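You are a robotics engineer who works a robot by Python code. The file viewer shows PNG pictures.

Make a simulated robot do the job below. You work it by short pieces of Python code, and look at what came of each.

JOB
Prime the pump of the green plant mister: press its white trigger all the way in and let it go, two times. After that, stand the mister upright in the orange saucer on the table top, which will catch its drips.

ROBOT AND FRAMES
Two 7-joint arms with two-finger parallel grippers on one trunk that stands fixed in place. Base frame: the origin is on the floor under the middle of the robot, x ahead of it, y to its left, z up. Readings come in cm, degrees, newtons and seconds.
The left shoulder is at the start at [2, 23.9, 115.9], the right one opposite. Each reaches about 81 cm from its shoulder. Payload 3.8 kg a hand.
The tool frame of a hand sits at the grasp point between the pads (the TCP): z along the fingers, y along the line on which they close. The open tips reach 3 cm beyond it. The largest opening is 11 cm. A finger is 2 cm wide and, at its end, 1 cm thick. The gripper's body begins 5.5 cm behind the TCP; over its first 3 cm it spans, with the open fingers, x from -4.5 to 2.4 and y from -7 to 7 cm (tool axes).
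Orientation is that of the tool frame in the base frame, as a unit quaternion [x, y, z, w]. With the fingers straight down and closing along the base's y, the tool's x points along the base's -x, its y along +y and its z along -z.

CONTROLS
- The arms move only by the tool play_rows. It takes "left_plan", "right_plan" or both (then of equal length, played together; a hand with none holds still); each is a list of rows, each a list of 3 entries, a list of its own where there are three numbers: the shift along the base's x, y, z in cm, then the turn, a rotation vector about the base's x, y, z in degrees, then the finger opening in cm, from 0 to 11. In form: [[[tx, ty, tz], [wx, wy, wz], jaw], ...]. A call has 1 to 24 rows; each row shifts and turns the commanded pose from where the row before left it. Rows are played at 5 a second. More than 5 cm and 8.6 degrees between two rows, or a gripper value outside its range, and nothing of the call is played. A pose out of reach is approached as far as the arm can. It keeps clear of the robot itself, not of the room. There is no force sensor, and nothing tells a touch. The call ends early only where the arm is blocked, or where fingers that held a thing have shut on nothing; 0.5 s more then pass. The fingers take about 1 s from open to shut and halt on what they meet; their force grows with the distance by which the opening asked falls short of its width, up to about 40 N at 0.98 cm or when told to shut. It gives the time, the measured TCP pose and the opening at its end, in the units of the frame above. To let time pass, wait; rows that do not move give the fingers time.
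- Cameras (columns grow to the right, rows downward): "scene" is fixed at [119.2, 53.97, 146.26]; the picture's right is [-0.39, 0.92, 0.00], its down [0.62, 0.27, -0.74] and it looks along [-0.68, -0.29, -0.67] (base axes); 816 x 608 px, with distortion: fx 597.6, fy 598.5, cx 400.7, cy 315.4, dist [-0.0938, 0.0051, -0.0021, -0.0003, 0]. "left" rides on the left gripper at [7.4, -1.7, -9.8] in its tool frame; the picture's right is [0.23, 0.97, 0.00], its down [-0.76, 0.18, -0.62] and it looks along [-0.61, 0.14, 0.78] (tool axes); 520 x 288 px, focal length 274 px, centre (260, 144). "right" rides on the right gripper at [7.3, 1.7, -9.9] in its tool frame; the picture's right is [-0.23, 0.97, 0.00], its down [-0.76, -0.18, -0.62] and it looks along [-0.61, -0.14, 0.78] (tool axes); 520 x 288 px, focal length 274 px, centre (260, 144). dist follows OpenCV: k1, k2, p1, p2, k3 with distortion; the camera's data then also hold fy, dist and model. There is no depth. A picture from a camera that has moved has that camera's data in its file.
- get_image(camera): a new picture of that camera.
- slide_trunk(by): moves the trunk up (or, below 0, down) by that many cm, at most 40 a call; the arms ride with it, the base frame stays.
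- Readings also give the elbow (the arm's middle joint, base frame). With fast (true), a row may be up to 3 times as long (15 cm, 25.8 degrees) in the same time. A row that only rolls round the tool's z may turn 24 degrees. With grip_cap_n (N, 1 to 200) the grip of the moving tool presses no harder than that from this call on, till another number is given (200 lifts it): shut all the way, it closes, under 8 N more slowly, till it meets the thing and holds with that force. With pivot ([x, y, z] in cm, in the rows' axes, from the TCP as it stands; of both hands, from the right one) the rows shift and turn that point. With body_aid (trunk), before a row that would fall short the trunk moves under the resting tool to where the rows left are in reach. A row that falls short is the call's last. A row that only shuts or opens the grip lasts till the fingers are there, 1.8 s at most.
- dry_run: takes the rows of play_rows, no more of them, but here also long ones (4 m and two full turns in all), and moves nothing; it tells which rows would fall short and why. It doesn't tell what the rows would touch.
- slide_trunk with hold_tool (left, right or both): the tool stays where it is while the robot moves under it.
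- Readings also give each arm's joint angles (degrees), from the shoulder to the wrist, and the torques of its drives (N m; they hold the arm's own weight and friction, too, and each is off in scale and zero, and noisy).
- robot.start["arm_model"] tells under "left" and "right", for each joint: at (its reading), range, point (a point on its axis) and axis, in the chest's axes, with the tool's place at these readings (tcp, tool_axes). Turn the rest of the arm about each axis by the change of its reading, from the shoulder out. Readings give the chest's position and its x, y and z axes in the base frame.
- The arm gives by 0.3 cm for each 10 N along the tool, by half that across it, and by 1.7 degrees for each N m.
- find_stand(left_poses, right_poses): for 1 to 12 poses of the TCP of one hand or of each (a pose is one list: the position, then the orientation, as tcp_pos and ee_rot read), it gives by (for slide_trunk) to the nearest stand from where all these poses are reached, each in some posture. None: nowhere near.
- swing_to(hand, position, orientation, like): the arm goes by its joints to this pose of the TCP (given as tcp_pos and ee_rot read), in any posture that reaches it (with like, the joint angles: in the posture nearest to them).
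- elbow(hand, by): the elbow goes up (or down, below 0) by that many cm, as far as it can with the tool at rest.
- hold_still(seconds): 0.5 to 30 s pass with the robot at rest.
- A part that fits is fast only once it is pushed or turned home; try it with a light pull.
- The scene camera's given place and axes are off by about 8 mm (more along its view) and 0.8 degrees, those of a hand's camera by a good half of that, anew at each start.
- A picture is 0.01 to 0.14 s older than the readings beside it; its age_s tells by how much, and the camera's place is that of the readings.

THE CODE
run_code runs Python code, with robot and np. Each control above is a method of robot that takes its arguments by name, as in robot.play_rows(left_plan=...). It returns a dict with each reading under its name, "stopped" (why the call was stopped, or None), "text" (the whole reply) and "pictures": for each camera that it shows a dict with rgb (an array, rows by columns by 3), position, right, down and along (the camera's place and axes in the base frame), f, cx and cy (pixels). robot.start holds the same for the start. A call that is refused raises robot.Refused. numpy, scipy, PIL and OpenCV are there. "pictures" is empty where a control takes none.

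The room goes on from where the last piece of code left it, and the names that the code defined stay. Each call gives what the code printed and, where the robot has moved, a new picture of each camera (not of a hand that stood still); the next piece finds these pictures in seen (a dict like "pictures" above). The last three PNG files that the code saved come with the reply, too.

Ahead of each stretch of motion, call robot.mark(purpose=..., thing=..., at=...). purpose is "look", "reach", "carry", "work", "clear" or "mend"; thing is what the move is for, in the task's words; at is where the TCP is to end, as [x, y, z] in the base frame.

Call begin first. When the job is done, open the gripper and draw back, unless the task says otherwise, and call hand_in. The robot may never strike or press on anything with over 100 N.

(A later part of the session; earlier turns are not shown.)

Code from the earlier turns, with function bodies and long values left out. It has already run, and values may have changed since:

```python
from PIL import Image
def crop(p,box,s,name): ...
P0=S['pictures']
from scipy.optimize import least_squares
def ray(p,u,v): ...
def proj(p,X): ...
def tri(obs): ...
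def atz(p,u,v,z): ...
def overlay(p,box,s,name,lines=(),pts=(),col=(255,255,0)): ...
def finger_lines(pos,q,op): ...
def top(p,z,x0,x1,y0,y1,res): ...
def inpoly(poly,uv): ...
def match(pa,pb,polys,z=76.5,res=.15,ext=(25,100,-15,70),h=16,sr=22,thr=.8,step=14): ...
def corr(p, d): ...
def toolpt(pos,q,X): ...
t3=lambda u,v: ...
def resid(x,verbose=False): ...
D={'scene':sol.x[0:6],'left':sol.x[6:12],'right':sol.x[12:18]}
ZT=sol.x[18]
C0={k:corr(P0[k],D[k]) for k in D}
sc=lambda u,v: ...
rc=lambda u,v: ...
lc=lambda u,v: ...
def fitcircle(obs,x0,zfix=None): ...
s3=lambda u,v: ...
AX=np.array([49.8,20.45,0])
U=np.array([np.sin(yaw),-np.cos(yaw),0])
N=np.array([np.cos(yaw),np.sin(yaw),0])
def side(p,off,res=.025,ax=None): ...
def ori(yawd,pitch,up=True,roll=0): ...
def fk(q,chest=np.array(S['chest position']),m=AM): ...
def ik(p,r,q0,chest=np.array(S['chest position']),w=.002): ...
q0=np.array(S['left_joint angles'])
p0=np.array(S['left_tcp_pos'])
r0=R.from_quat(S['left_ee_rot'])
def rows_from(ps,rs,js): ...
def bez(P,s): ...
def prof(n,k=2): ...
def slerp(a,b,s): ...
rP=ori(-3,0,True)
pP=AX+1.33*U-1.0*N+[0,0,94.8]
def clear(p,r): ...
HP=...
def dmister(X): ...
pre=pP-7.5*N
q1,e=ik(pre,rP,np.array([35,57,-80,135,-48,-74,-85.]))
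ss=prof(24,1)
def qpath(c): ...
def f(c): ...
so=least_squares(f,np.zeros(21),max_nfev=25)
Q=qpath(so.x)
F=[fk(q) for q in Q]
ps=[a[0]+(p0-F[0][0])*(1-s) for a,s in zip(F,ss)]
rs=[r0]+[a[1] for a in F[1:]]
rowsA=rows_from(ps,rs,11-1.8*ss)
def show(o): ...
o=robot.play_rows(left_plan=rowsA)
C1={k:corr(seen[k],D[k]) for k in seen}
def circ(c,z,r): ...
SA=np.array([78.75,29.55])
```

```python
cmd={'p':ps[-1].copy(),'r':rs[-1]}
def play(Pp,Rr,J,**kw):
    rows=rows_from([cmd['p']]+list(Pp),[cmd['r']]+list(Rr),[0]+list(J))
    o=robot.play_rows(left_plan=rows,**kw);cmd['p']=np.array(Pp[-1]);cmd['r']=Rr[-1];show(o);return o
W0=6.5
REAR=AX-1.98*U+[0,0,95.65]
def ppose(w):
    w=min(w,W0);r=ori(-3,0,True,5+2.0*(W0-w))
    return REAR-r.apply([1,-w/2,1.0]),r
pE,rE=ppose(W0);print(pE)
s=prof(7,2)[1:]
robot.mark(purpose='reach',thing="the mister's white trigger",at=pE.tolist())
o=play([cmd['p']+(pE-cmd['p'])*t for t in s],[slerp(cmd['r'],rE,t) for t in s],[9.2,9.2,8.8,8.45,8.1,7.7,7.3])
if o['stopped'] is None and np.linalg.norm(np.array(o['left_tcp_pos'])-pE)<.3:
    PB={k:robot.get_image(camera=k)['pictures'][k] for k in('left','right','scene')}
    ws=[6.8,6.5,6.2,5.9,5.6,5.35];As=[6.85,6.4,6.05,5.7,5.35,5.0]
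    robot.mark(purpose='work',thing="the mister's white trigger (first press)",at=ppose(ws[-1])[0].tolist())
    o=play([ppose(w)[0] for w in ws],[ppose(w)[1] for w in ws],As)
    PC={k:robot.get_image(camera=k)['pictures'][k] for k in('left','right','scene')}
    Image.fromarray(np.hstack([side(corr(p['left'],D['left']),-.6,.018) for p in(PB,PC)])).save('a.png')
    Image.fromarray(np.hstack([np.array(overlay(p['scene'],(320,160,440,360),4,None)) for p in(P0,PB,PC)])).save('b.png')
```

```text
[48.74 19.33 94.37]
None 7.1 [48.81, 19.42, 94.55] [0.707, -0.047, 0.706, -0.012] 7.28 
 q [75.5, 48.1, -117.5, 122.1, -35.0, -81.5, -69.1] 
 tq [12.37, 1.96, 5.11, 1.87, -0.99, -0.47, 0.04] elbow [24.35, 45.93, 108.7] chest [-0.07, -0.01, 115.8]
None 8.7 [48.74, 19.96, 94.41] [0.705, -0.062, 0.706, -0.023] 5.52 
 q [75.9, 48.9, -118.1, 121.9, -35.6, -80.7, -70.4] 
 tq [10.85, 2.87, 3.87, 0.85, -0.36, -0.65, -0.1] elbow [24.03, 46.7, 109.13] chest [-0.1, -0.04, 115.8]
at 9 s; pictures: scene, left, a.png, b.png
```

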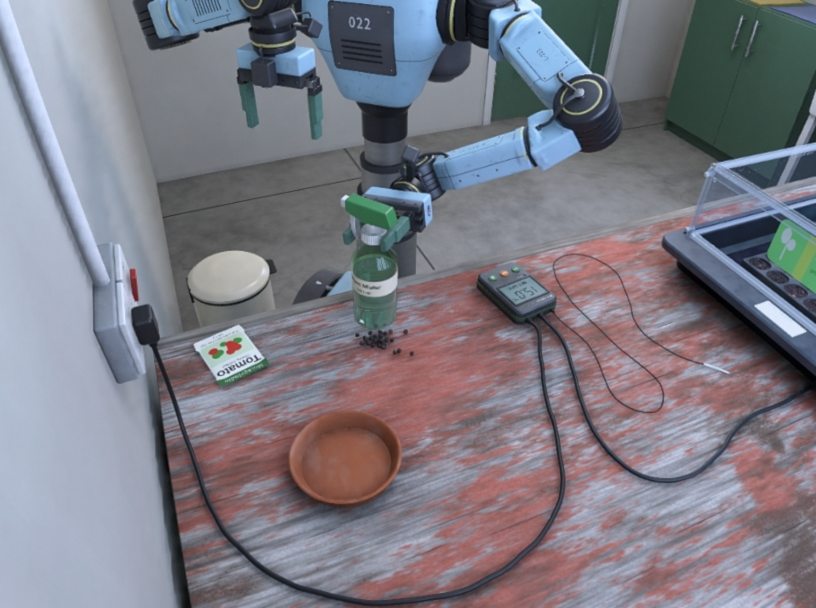

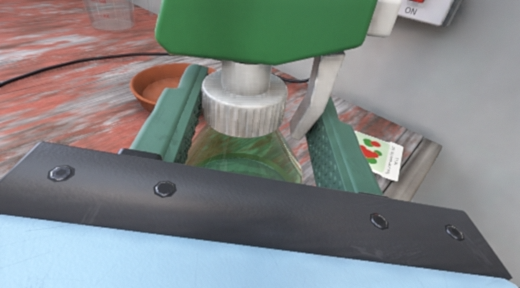

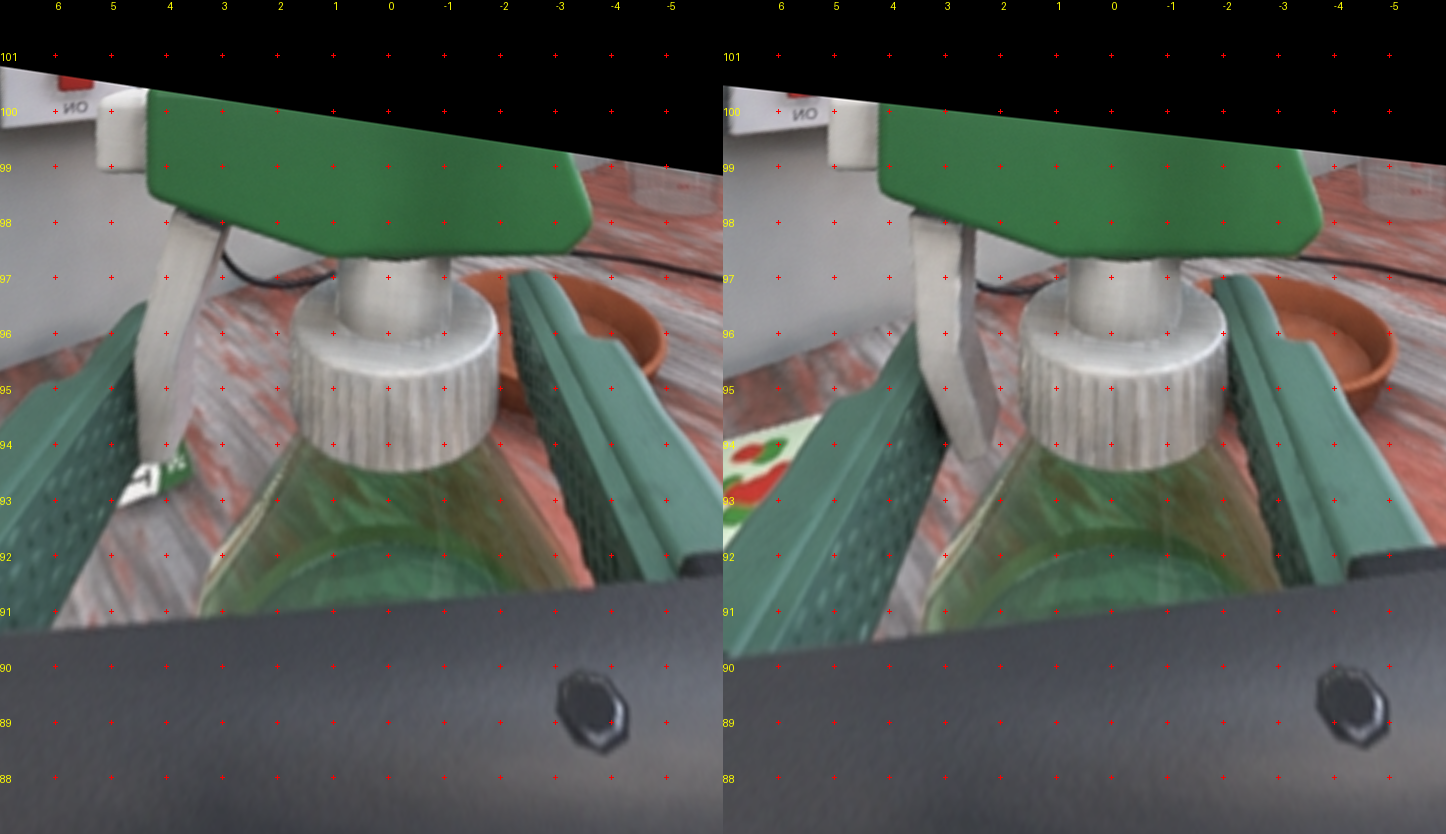

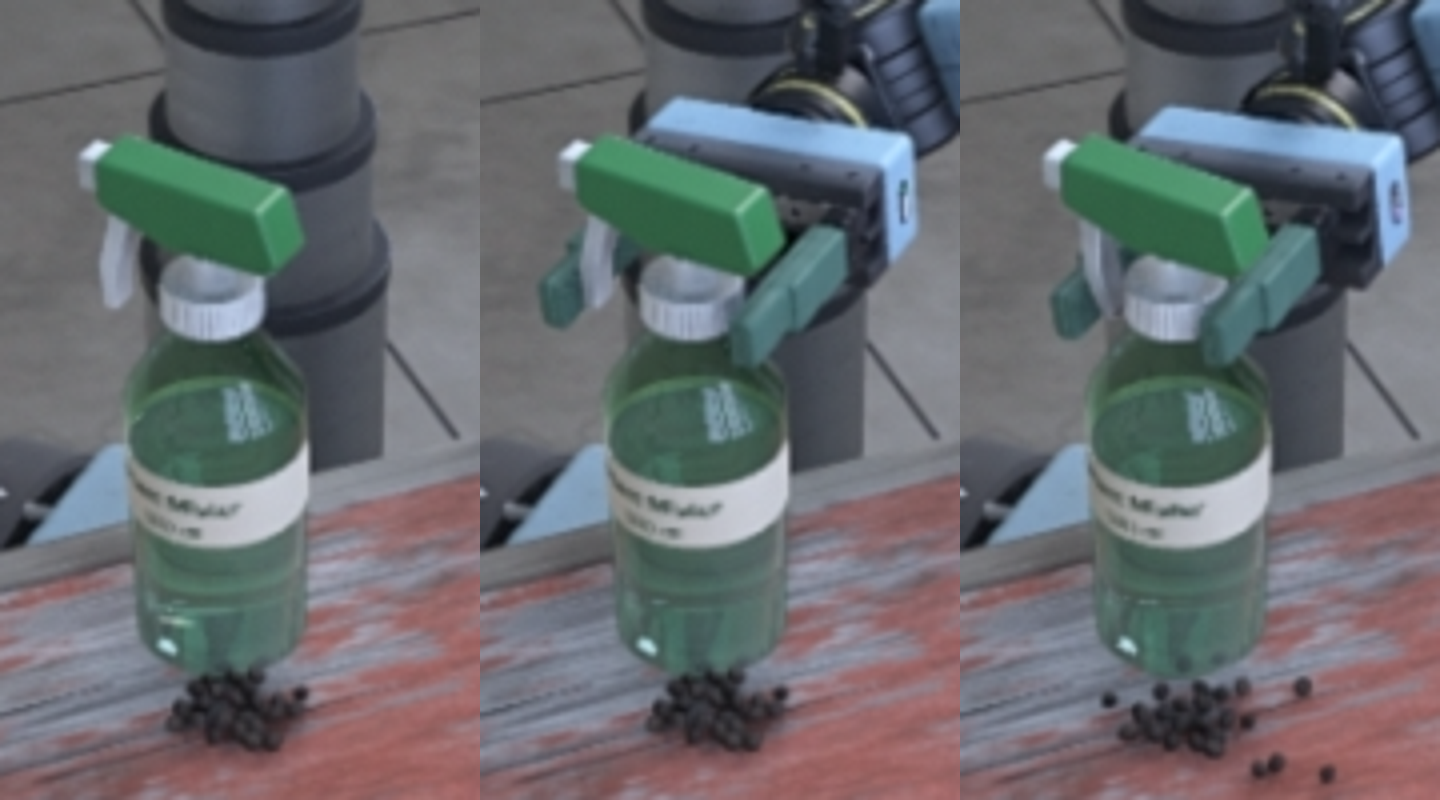

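```python
g=robot.get_image(camera='scene');print(g['text']);pn=g['pictures']['scene']
Image.fromarray(np.hstack([top(corr(p,D['scene']),ZT+.3,44,66,12,34,.04) for p in(P0['scene'],PC['scene'],pn)])).save('a.png')
Image.fromarray(np.hstack([np.array(overlay(p['right'],(360,0,520,160),4,None)) for p in(PB,PC)])).save('b.png')
```

```text
taken
at 9 s; pictures: a.png, b.png
```

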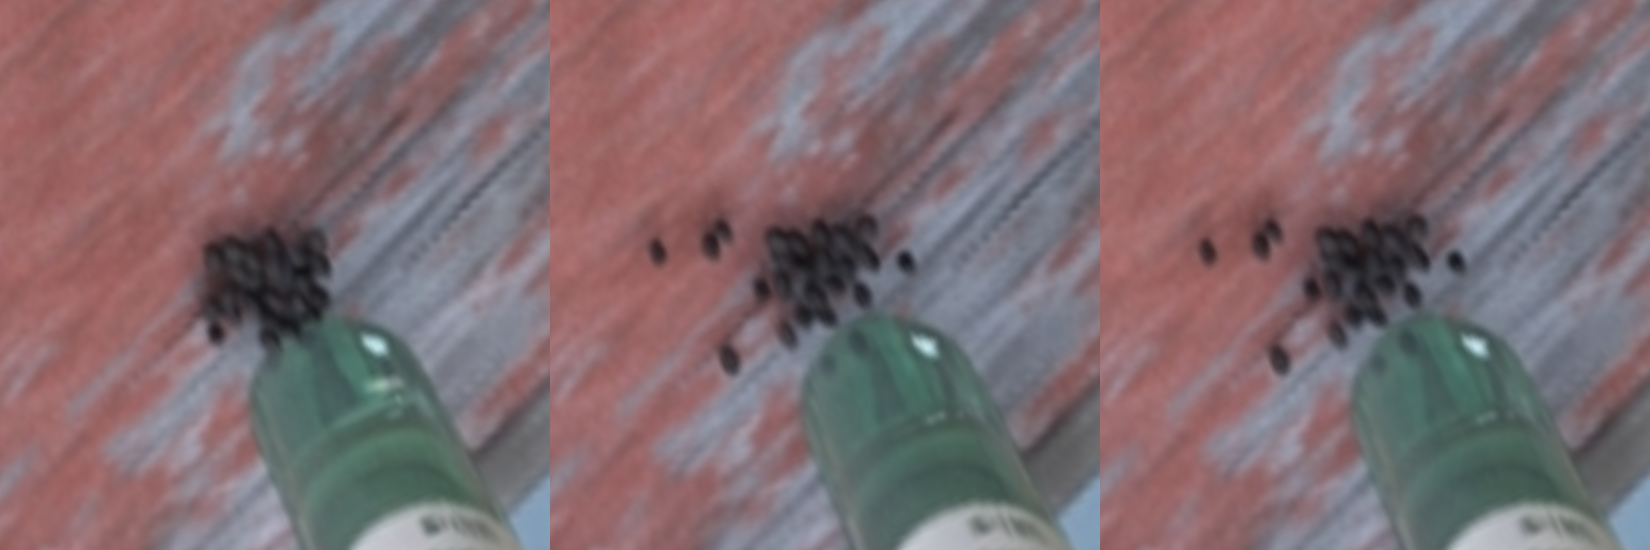

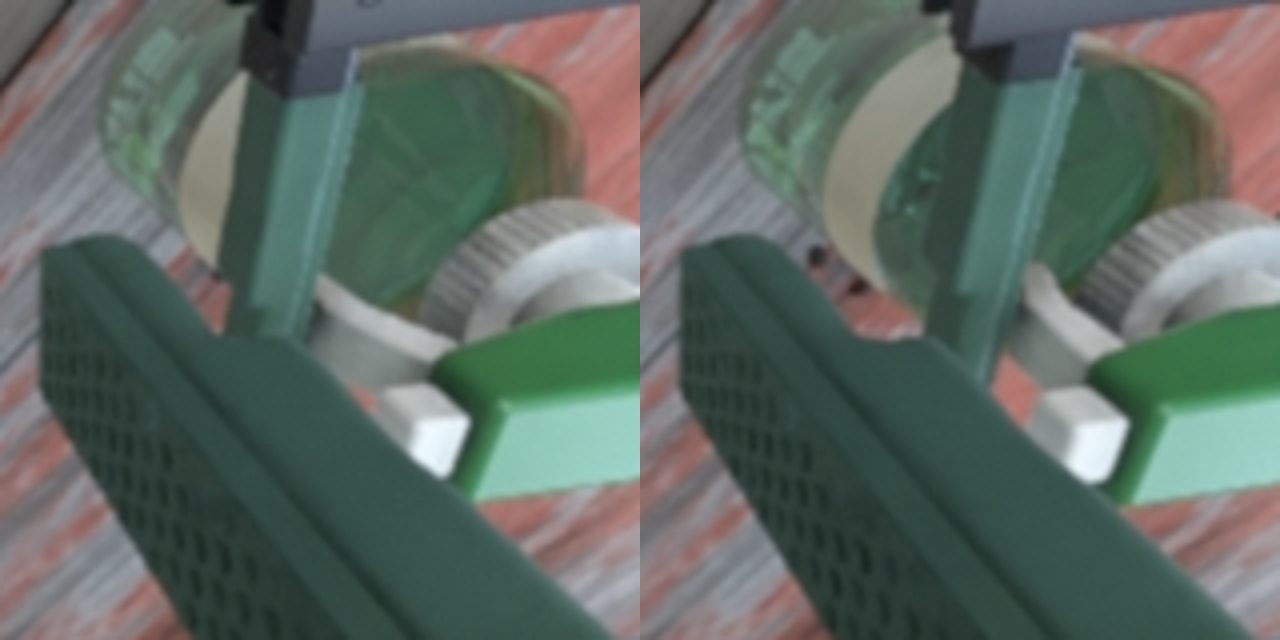

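```python
o=play([cmd['p']],[cmd['r']],[4.5])
PD={k:robot.get_image(camera=k)['pictures'][k] for k in('left','right','scene')}
Image.fromarray(np.hstack([side(corr(p['left'],D['left']),-.6,.018) for p in(PC,PD)])).save('a.png')
```

```text
None 9.3 [48.9, 20.06, 94.37] [0.705, -0.063, 0.706, -0.025] 5.46 
 q [76.8, 48.8, -119.1, 122.0, -35.2, -80.8, -70.1] 
 tq [10.84, 2.09, 3.68, 1.18, -0.14, -0.73, -0.07] elbow [24.1, 46.54, 109.08] chest [-0.1, -0.04, 115.73]
at 9 s; pictures: scene, a.png
```

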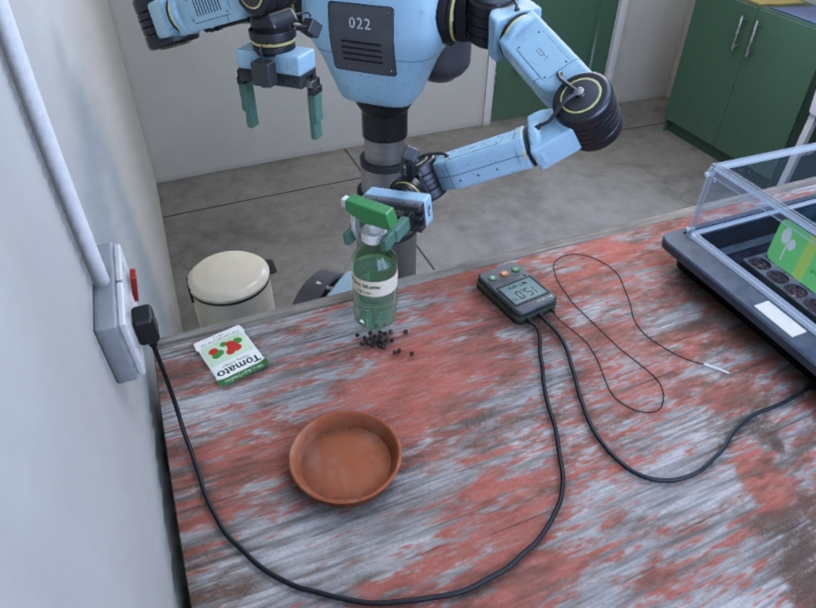

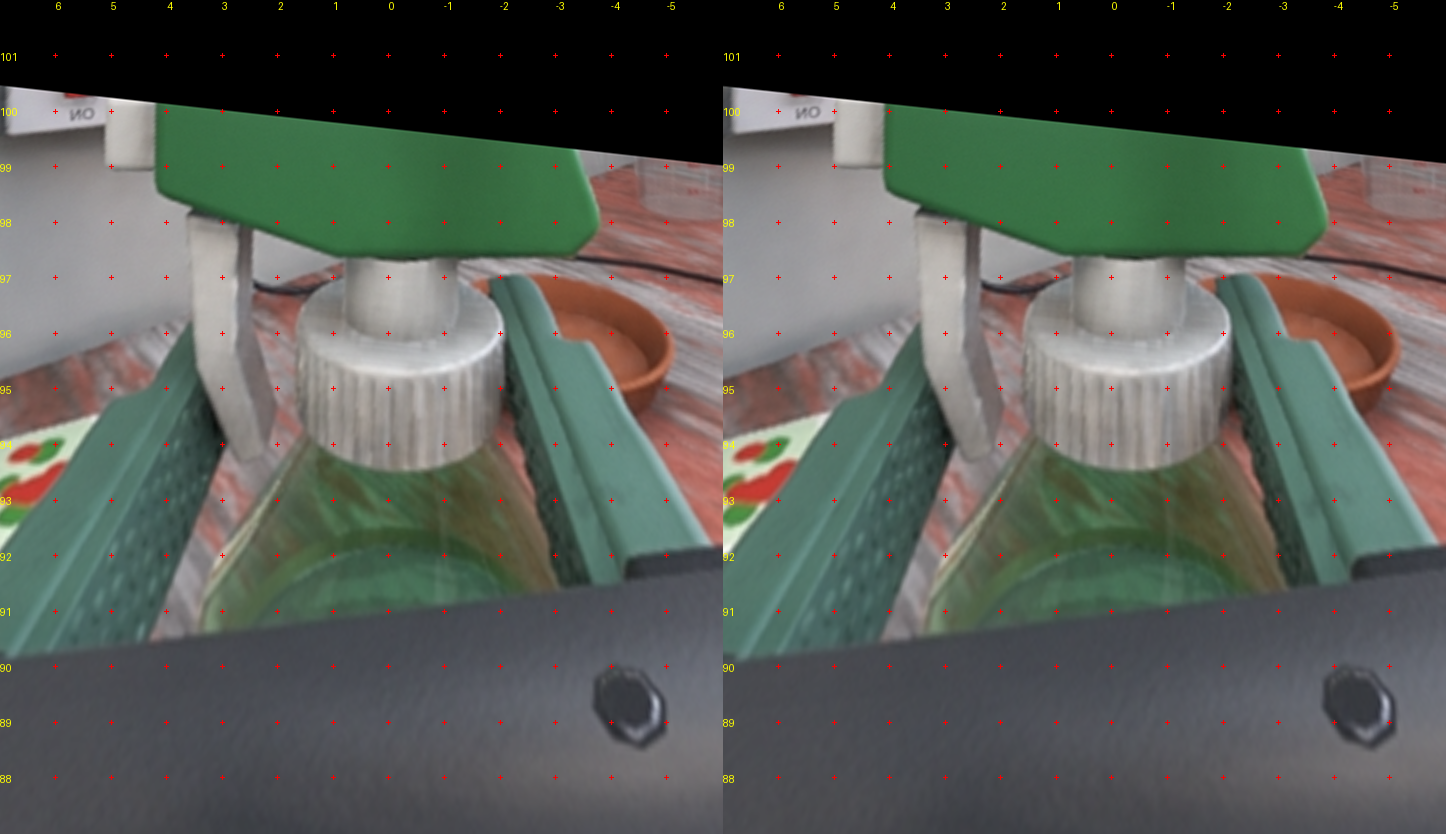

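```python
REAR=AX-1.93*U+[0,0,95.65]
def release():
    ws=[5.45,5.6,5.9,6.2,6.5,6.5,6.5];As=[5.0,5.35,5.7,6.05,6.4,6.8,7.3]
    return play([ppose(w)[0] for w in ws],[ppose(w)[1] for w in ws],As)
robot.mark(purpose='work',thing="the mister's white trigger (let go, first time)",at=ppose(6.5)[0].tolist())
o=release()
PE={k:robot.get_image(camera=k)['pictures'][k] for k in('left','right','scene')}
Image.fromarray(np.hstack([side(corr(p['left'],D['left']),-.6,.018) for p in(PB,PE)])).save('a.png')
Image.fromarray(np.hstack([np.array(overlay(p['scene'],(320,170,440,370),4,None)) for p in(PB,PD,PE)])).save('b.png')
```

```text
None 10.9 [48.72, 19.31, 94.28] [0.706, -0.052, 0.707, -0.011] 7.25 
 q [75.9, 47.8, -118.1, 121.9, -35.1, -81.7, -68.9] 
 tq [12.49, 0.92, 5.48, 1.68, -0.93, -0.43, 0.0] elbow [24.43, 46.12, 108.88] chest [-0.08, -0.0, 115.73]
at 11 s; pictures: scene, left, a.png, b.png
```

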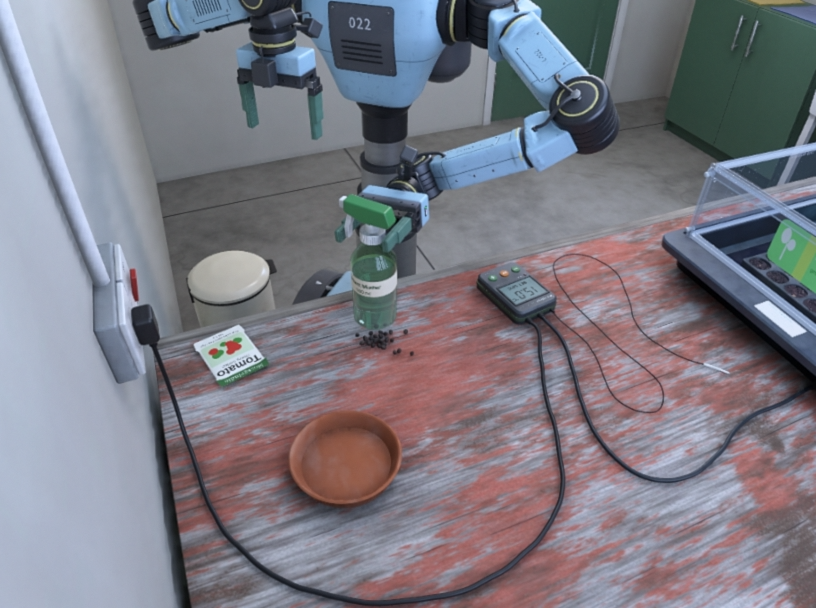

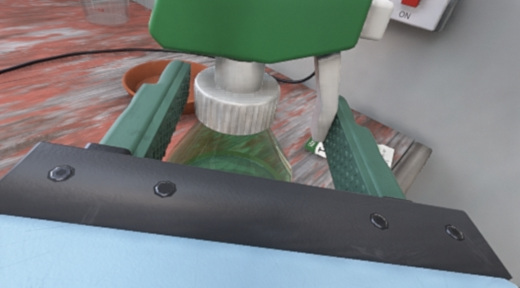

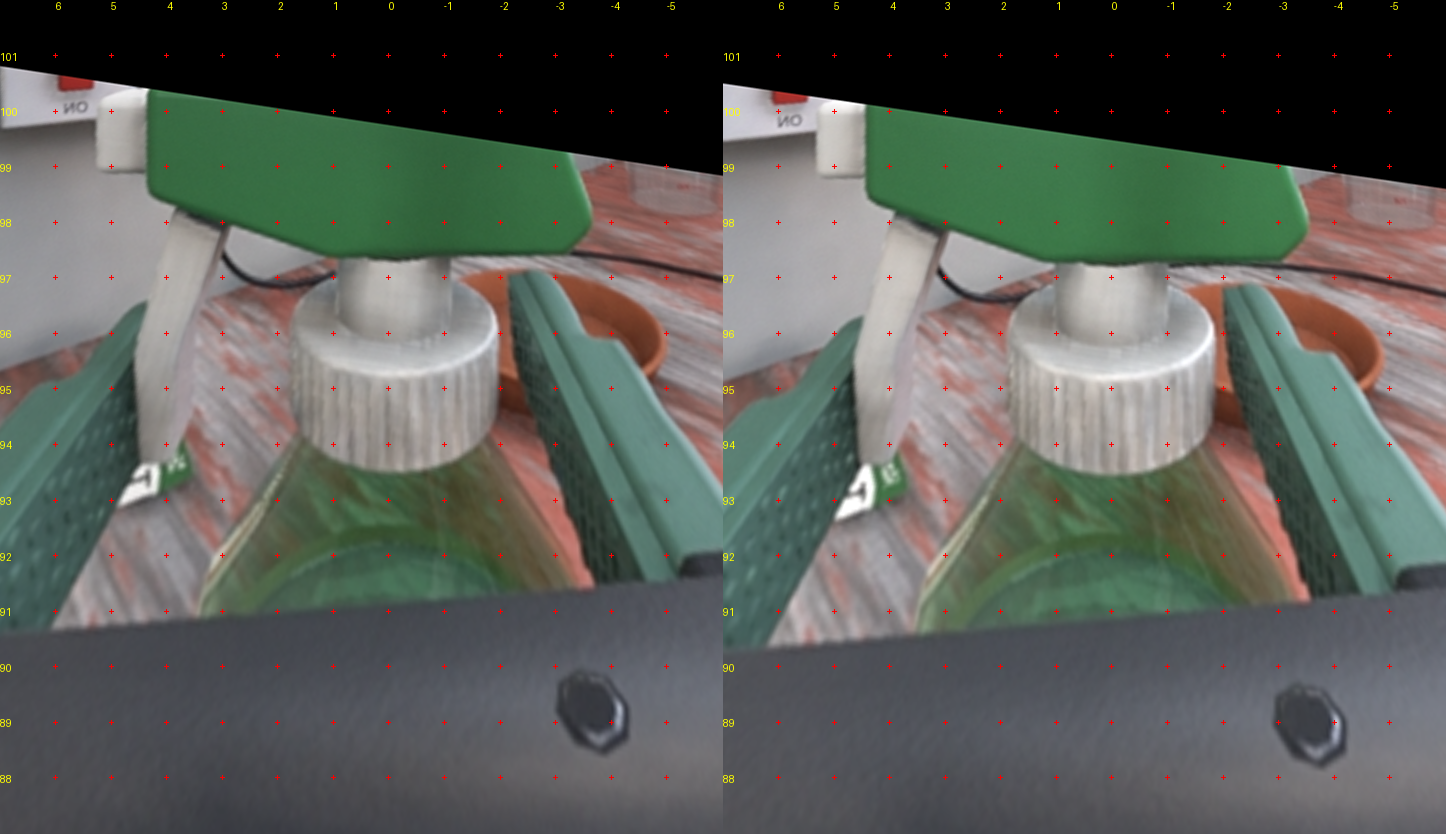

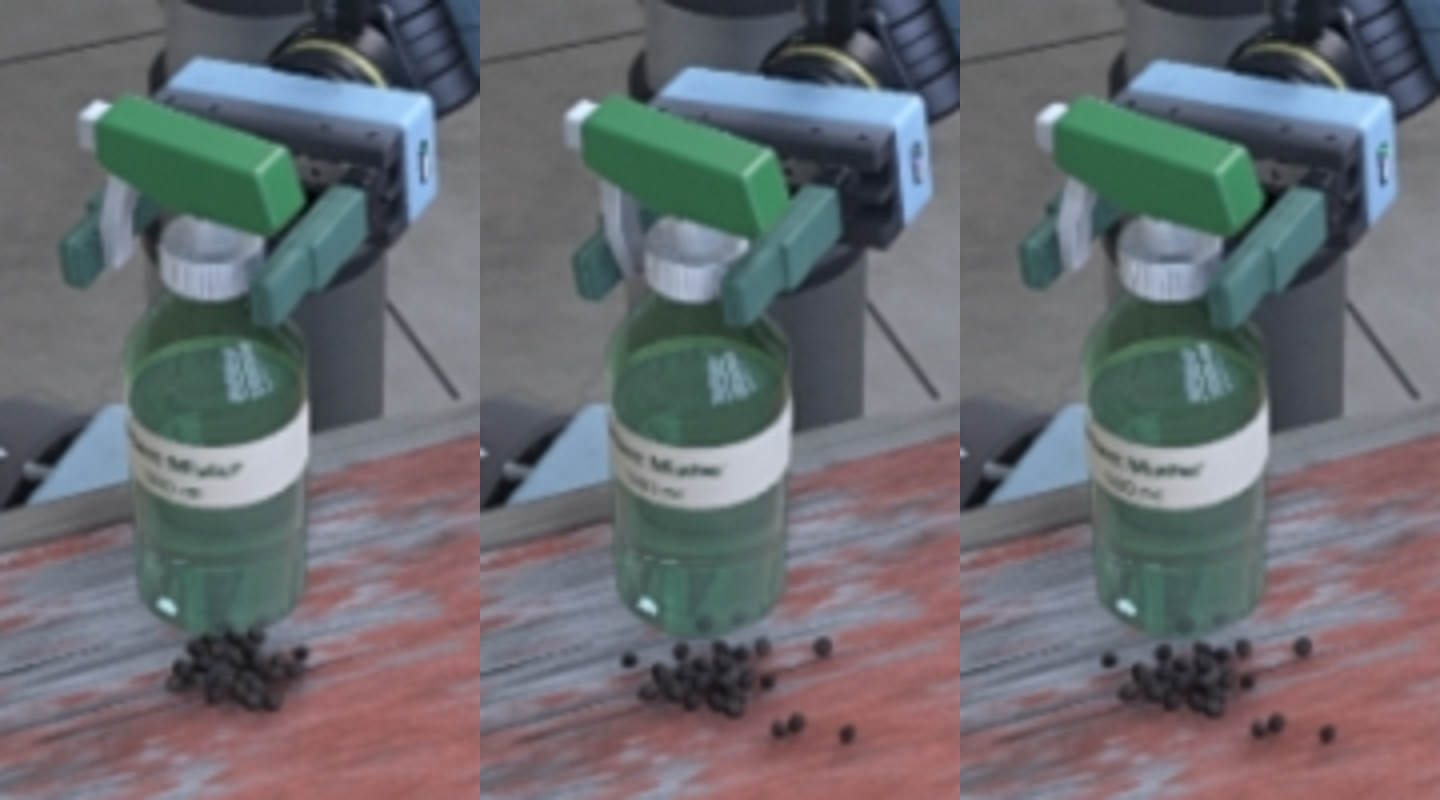

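```python
REAR=AX-1.88*U+[0,0,95.68]
ws=[6.8,6.5,6.2,5.9,5.65,5.55,5.5,5.5];As=[6.85,6.4,6.05,5.7,5.35,5.0,4.6,4.6]
robot.mark(purpose='work',thing="the mister's white trigger (second press)",at=ppose(ws[-1])[0].tolist())
o=play([ppose(w)[0] for w in ws],[ppose(w)[1] for w in ws],As)
PF={k:robot.get_image(camera=k)['pictures'][k] for k in('left','right','scene')}
Image.fromarray(np.hstack([side(corr(p['left'],D['left']),-.6,.018) for p in(PD,PF)])).save('a.png')
overlay(C0['scene'],(280,400,412,515),8,'b.png')
overlay(C1['left'],(120,30,230,100),10,'c.png')
```

```text
None 13.3 [48.83, 19.87, 94.27] [0.707, -0.062, 0.705, -0.022] 5.45 
 q [76.4, 48.6, -118.6, 122.0, -35.1, -80.9, -70.2] 
 tq [14.07, 0.79, 6.84, 1.71, -1.65, -0.95, -0.12] elbow [24.19, 46.12, 109.07] chest [-0.06, -0.0, 115.73]
at 14 s; pictures: scene, left, a.png, b.png, c.png
```

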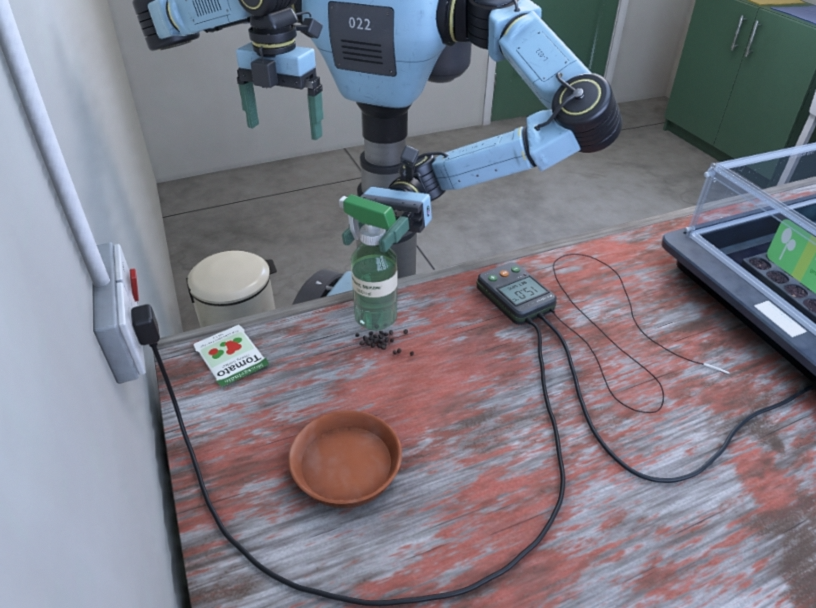

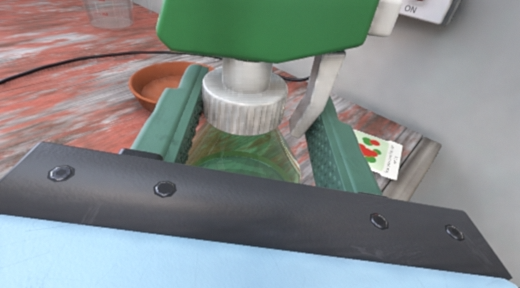

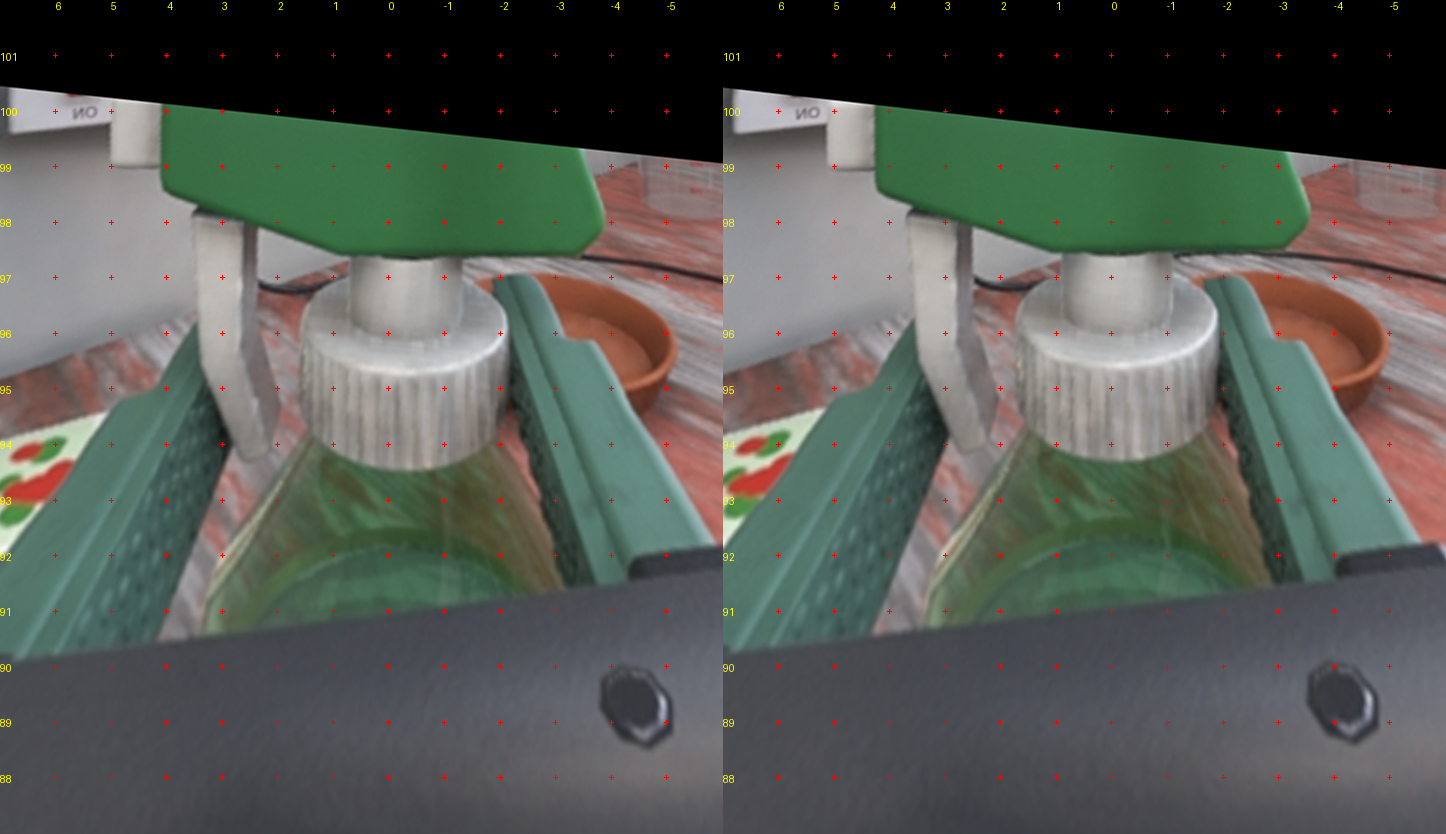

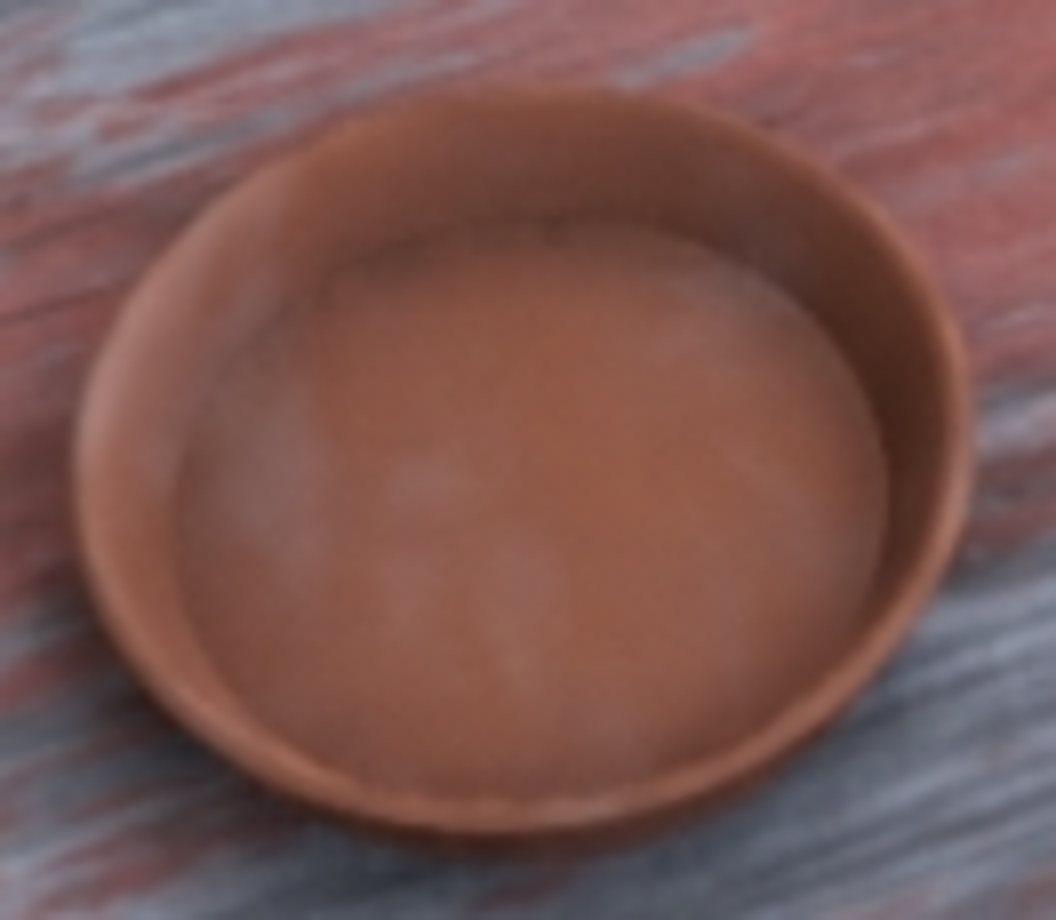

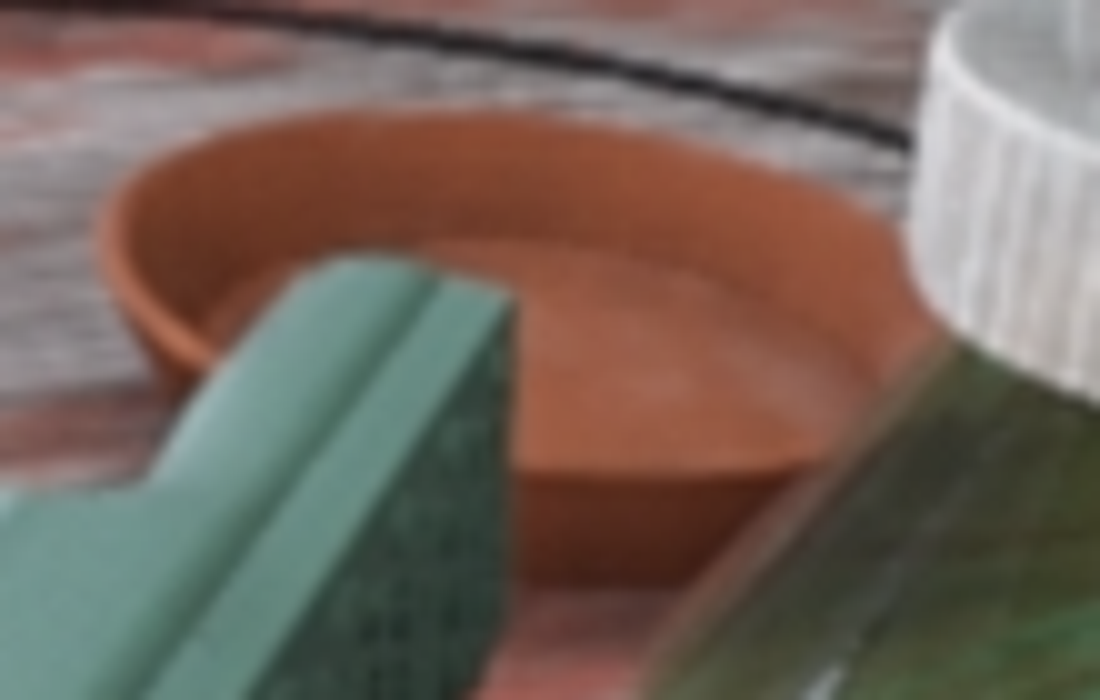

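```python
s8=lambda u,v:(C0['scene'],280+u/8-.5,400+v/8-.5); l10=lambda u,v:(C1['left'],120+u/10-.5,30+v/10-.5)
rimo=[s8(75,470),s8(120,345),s8(230,195),s8(400,105),s8(550,86),s8(720,115),s8(880,205),s8(972,400),s8(930,595),s8(760,768),s8(500,836),s8(290,790),s8(130,665),l10(97,240),l10(170,150),l10(320,110),l10(500,110),l10(700,145),l10(860,205),l10(150,335),l10(560,478),l10(760,475)]
flo=[s8(175,520),s8(220,380),s8(330,275),s8(580,218),s8(750,265),s8(850,375),s8(888,500),s8(870,600),s8(200,650),l10(205,315),l10(270,265),l10(500,238),l10(650,262),l10(780,315),l10(870,385)]
def f(x): return [np.linalg.norm(atz(*o_,x[2])[:2]-x[:2])-x[3] for o_ in rimo]+[np.linalg.norm(atz(*o_,x[4])[:2]-x[:2])-x[5] for o_ in flo]+[np.linalg.norm(atz(*o_,x[6])[:2]-x[:2])-x[7] for o_ in (l10(560,585),l10(670,585),s8(520,858),s8(660,835))]
sf=least_squares(f,[78.8,29.6,81,7.4,78.6,5.9,78.1,6.3]);print('saucer',sf.x,np.abs(sf.fun).max())
rG=ori(-3,10)
pG=AX-0.7*N+[0,0,94.5]
ws=[5.5,5.6,5.9,6.2,6.5,6.5,6.5];As=[5.0,5.35,5.7,6.05,6.4,6.8,7.5]
Pp=[ppose(w)[0] for w in ws];Rr=[ppose(w)[1] for w in ws]
a,b=Pp[-1],Rr[-1]
for t,j in zip((.1,.35,.7,1),(8.8,10.2,11,11)):
    Pp.append(a+(pG-a)*t);Rr.append(slerp(b,rG,t));As.append(j)
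robot.mark(purpose='work',thing="the mister's white trigger (let go, second time)",at=pG.tolist())
o=play(Pp,Rr,As)
PG={k:robot.get_image(camera=k)['pictures'][k] for k in('left','scene')}
if o['stopped'] is None and o['left_opening']>10.7:
    robot.mark(purpose='reach',thing="the green plant mister's body",at=(pG-[0,0,7.5]).tolist())
    o=robot.slide_trunk(by=-7.5);show(o);cmd['p']=cmd['p']-[0,0,7.5];print(o['right_tcp_pos'])
PH={k:robot.get_image(camera=k)['pictures'][k] for k in('left','scene')}
Image.fromarray(np.hstack([side(corr(p['left'],D['left']),-.6,.018) for p in(PE,PG)])).save('a.png')
overlay(corr(PH['left'],D['left']),(0,0,520,288),2.5,'b.png',[circ(AX,88.68,3.71),circ(AX,85.9,3.71)])
```

```text
saucer [79.04 29.69 81.06  7.43 79.11  5.99 78.4   6.31] 0.36036273994697954
None 16.6 [49.19, 20.43, 94.6] [0.766, -0.019, 0.643, 0.017] 11.0 
 q [79.9, 51.7, -116.1, 125.3, -22.0, -74.8, -68.5] 
 tq [12.01, 1.5, 5.88, 1.64, -0.94, -0.39, -0.03] elbow [23.59, 47.36, 110.77] chest [-0.07, -0.01, 115.79]
None 18.2 [49.14, 20.47, 87.26] [0.765, -0.019, 0.643, 0.017] 11.0 
 q [80.0, 51.8, -116.0, 125.5, -21.9, -74.7, -68.6] 
 tq [11.33, 0.57, 5.41, 1.33, -1.03, -0.44, 0.03] elbow [23.63, 47.71, 103.15] chest [0.07, -0.06, 108.34]
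[42.29, 1.15, 100.72]
at 18 s; pictures: scene, right, left, a.png, b.png
```

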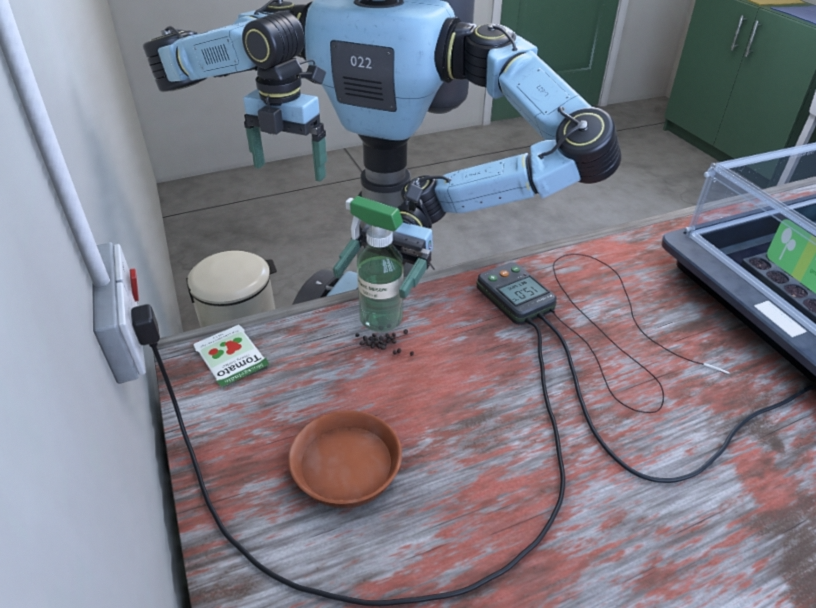

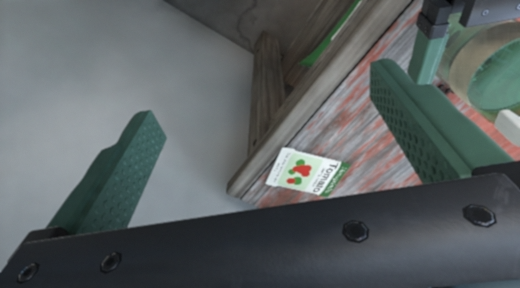

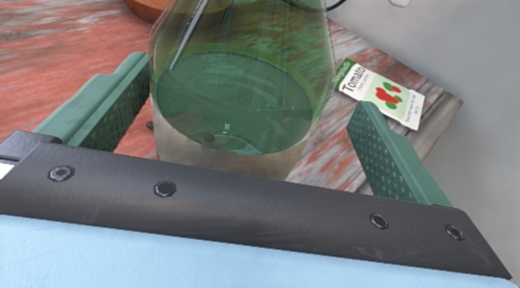

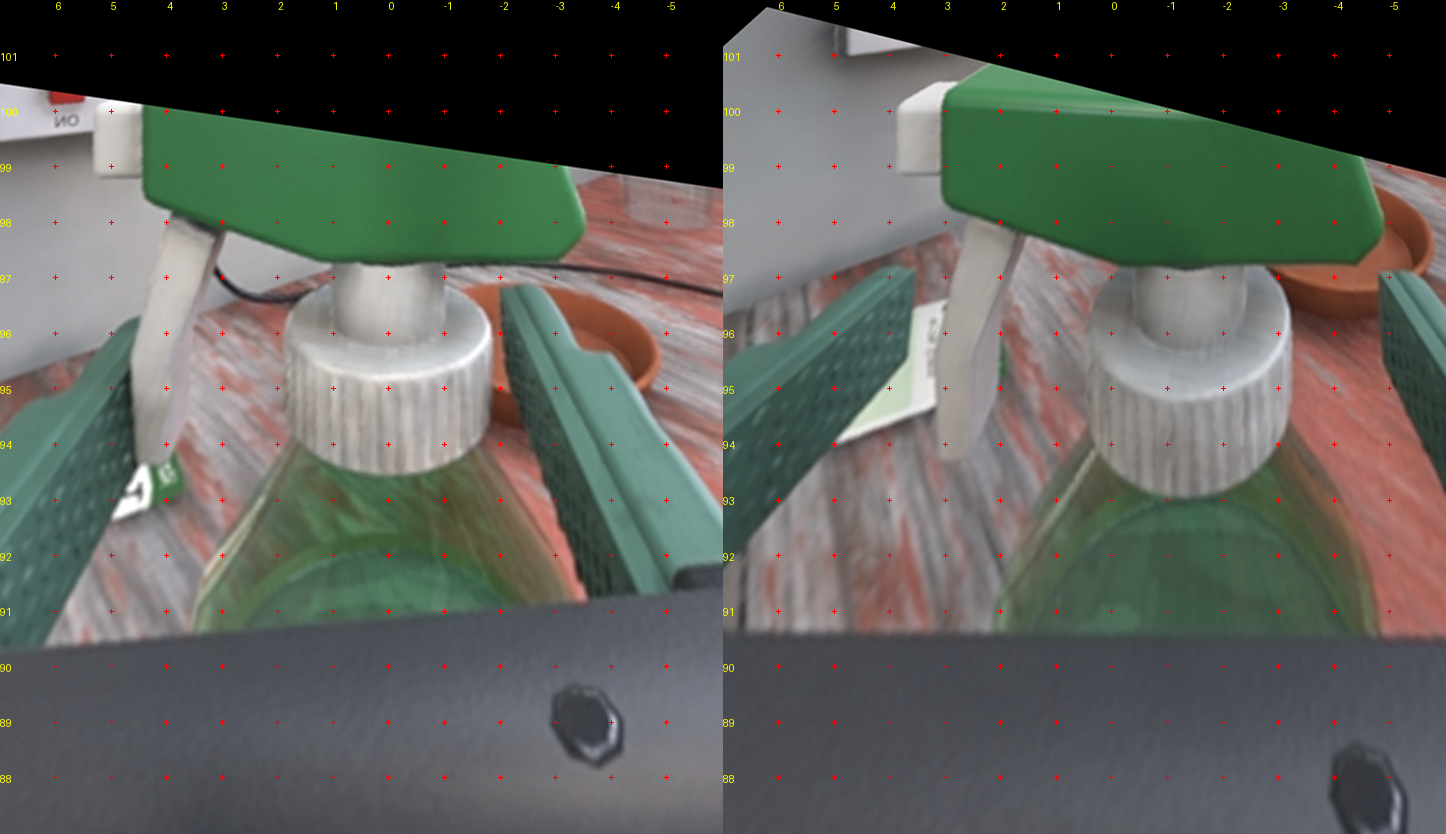

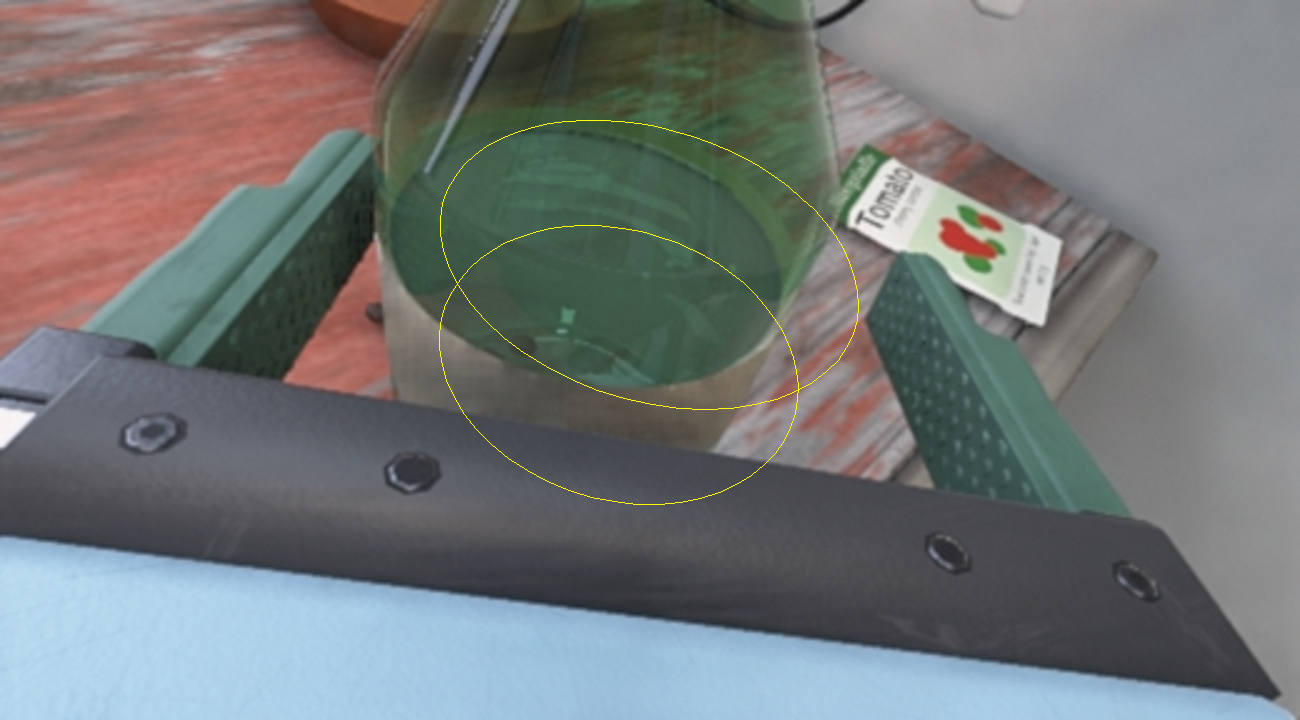

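```python
PI={k:robot.get_image(camera=k)['pictures'][k] for k in('left','scene','right')}
CI={k:corr(PI[k],D[k]) for k in PI}
l25=lambda u,v:(CI['left'],u/2.5-.5,v/2.5-.5)
print(fitcircle([l25(385,265),l25(430,315),l25(500,358),l25(600,385),l25(690,382),l25(760,350),l25(790,315)],[50,21,88.8,3.7],88.8))
AX2=np.array([50.0,21.6,0])
ls=lambda A:[circ(A,94.5,1.9),circ(A,96,1.9),circ(A,88.75,3.71),circ(A,85.9,3.71),circ(A,78.5,3.6)]
Image.fromarray(np.hstack([np.array(overlay(corr(p['scene'],D['scene']),(330,180,425,365),4.5,None,ls(A))) for p,A in((P0,AX),(PF,AX),(PG,AX2),(PI,AX2))])).save('a.png')
overlay(CI['left'],(0,0,520,288),2.5,'b.png',ls(AX2)[2:])
overlay(CI['right'],(360,0,520,180),5,'c.png',ls(AX2)[2:])
```

```text
(array([49.86, 21.56, 88.8 ,  3.64]), np.float64(0.02))
at 18 s; pictures: a.png, b.png, c.png
```

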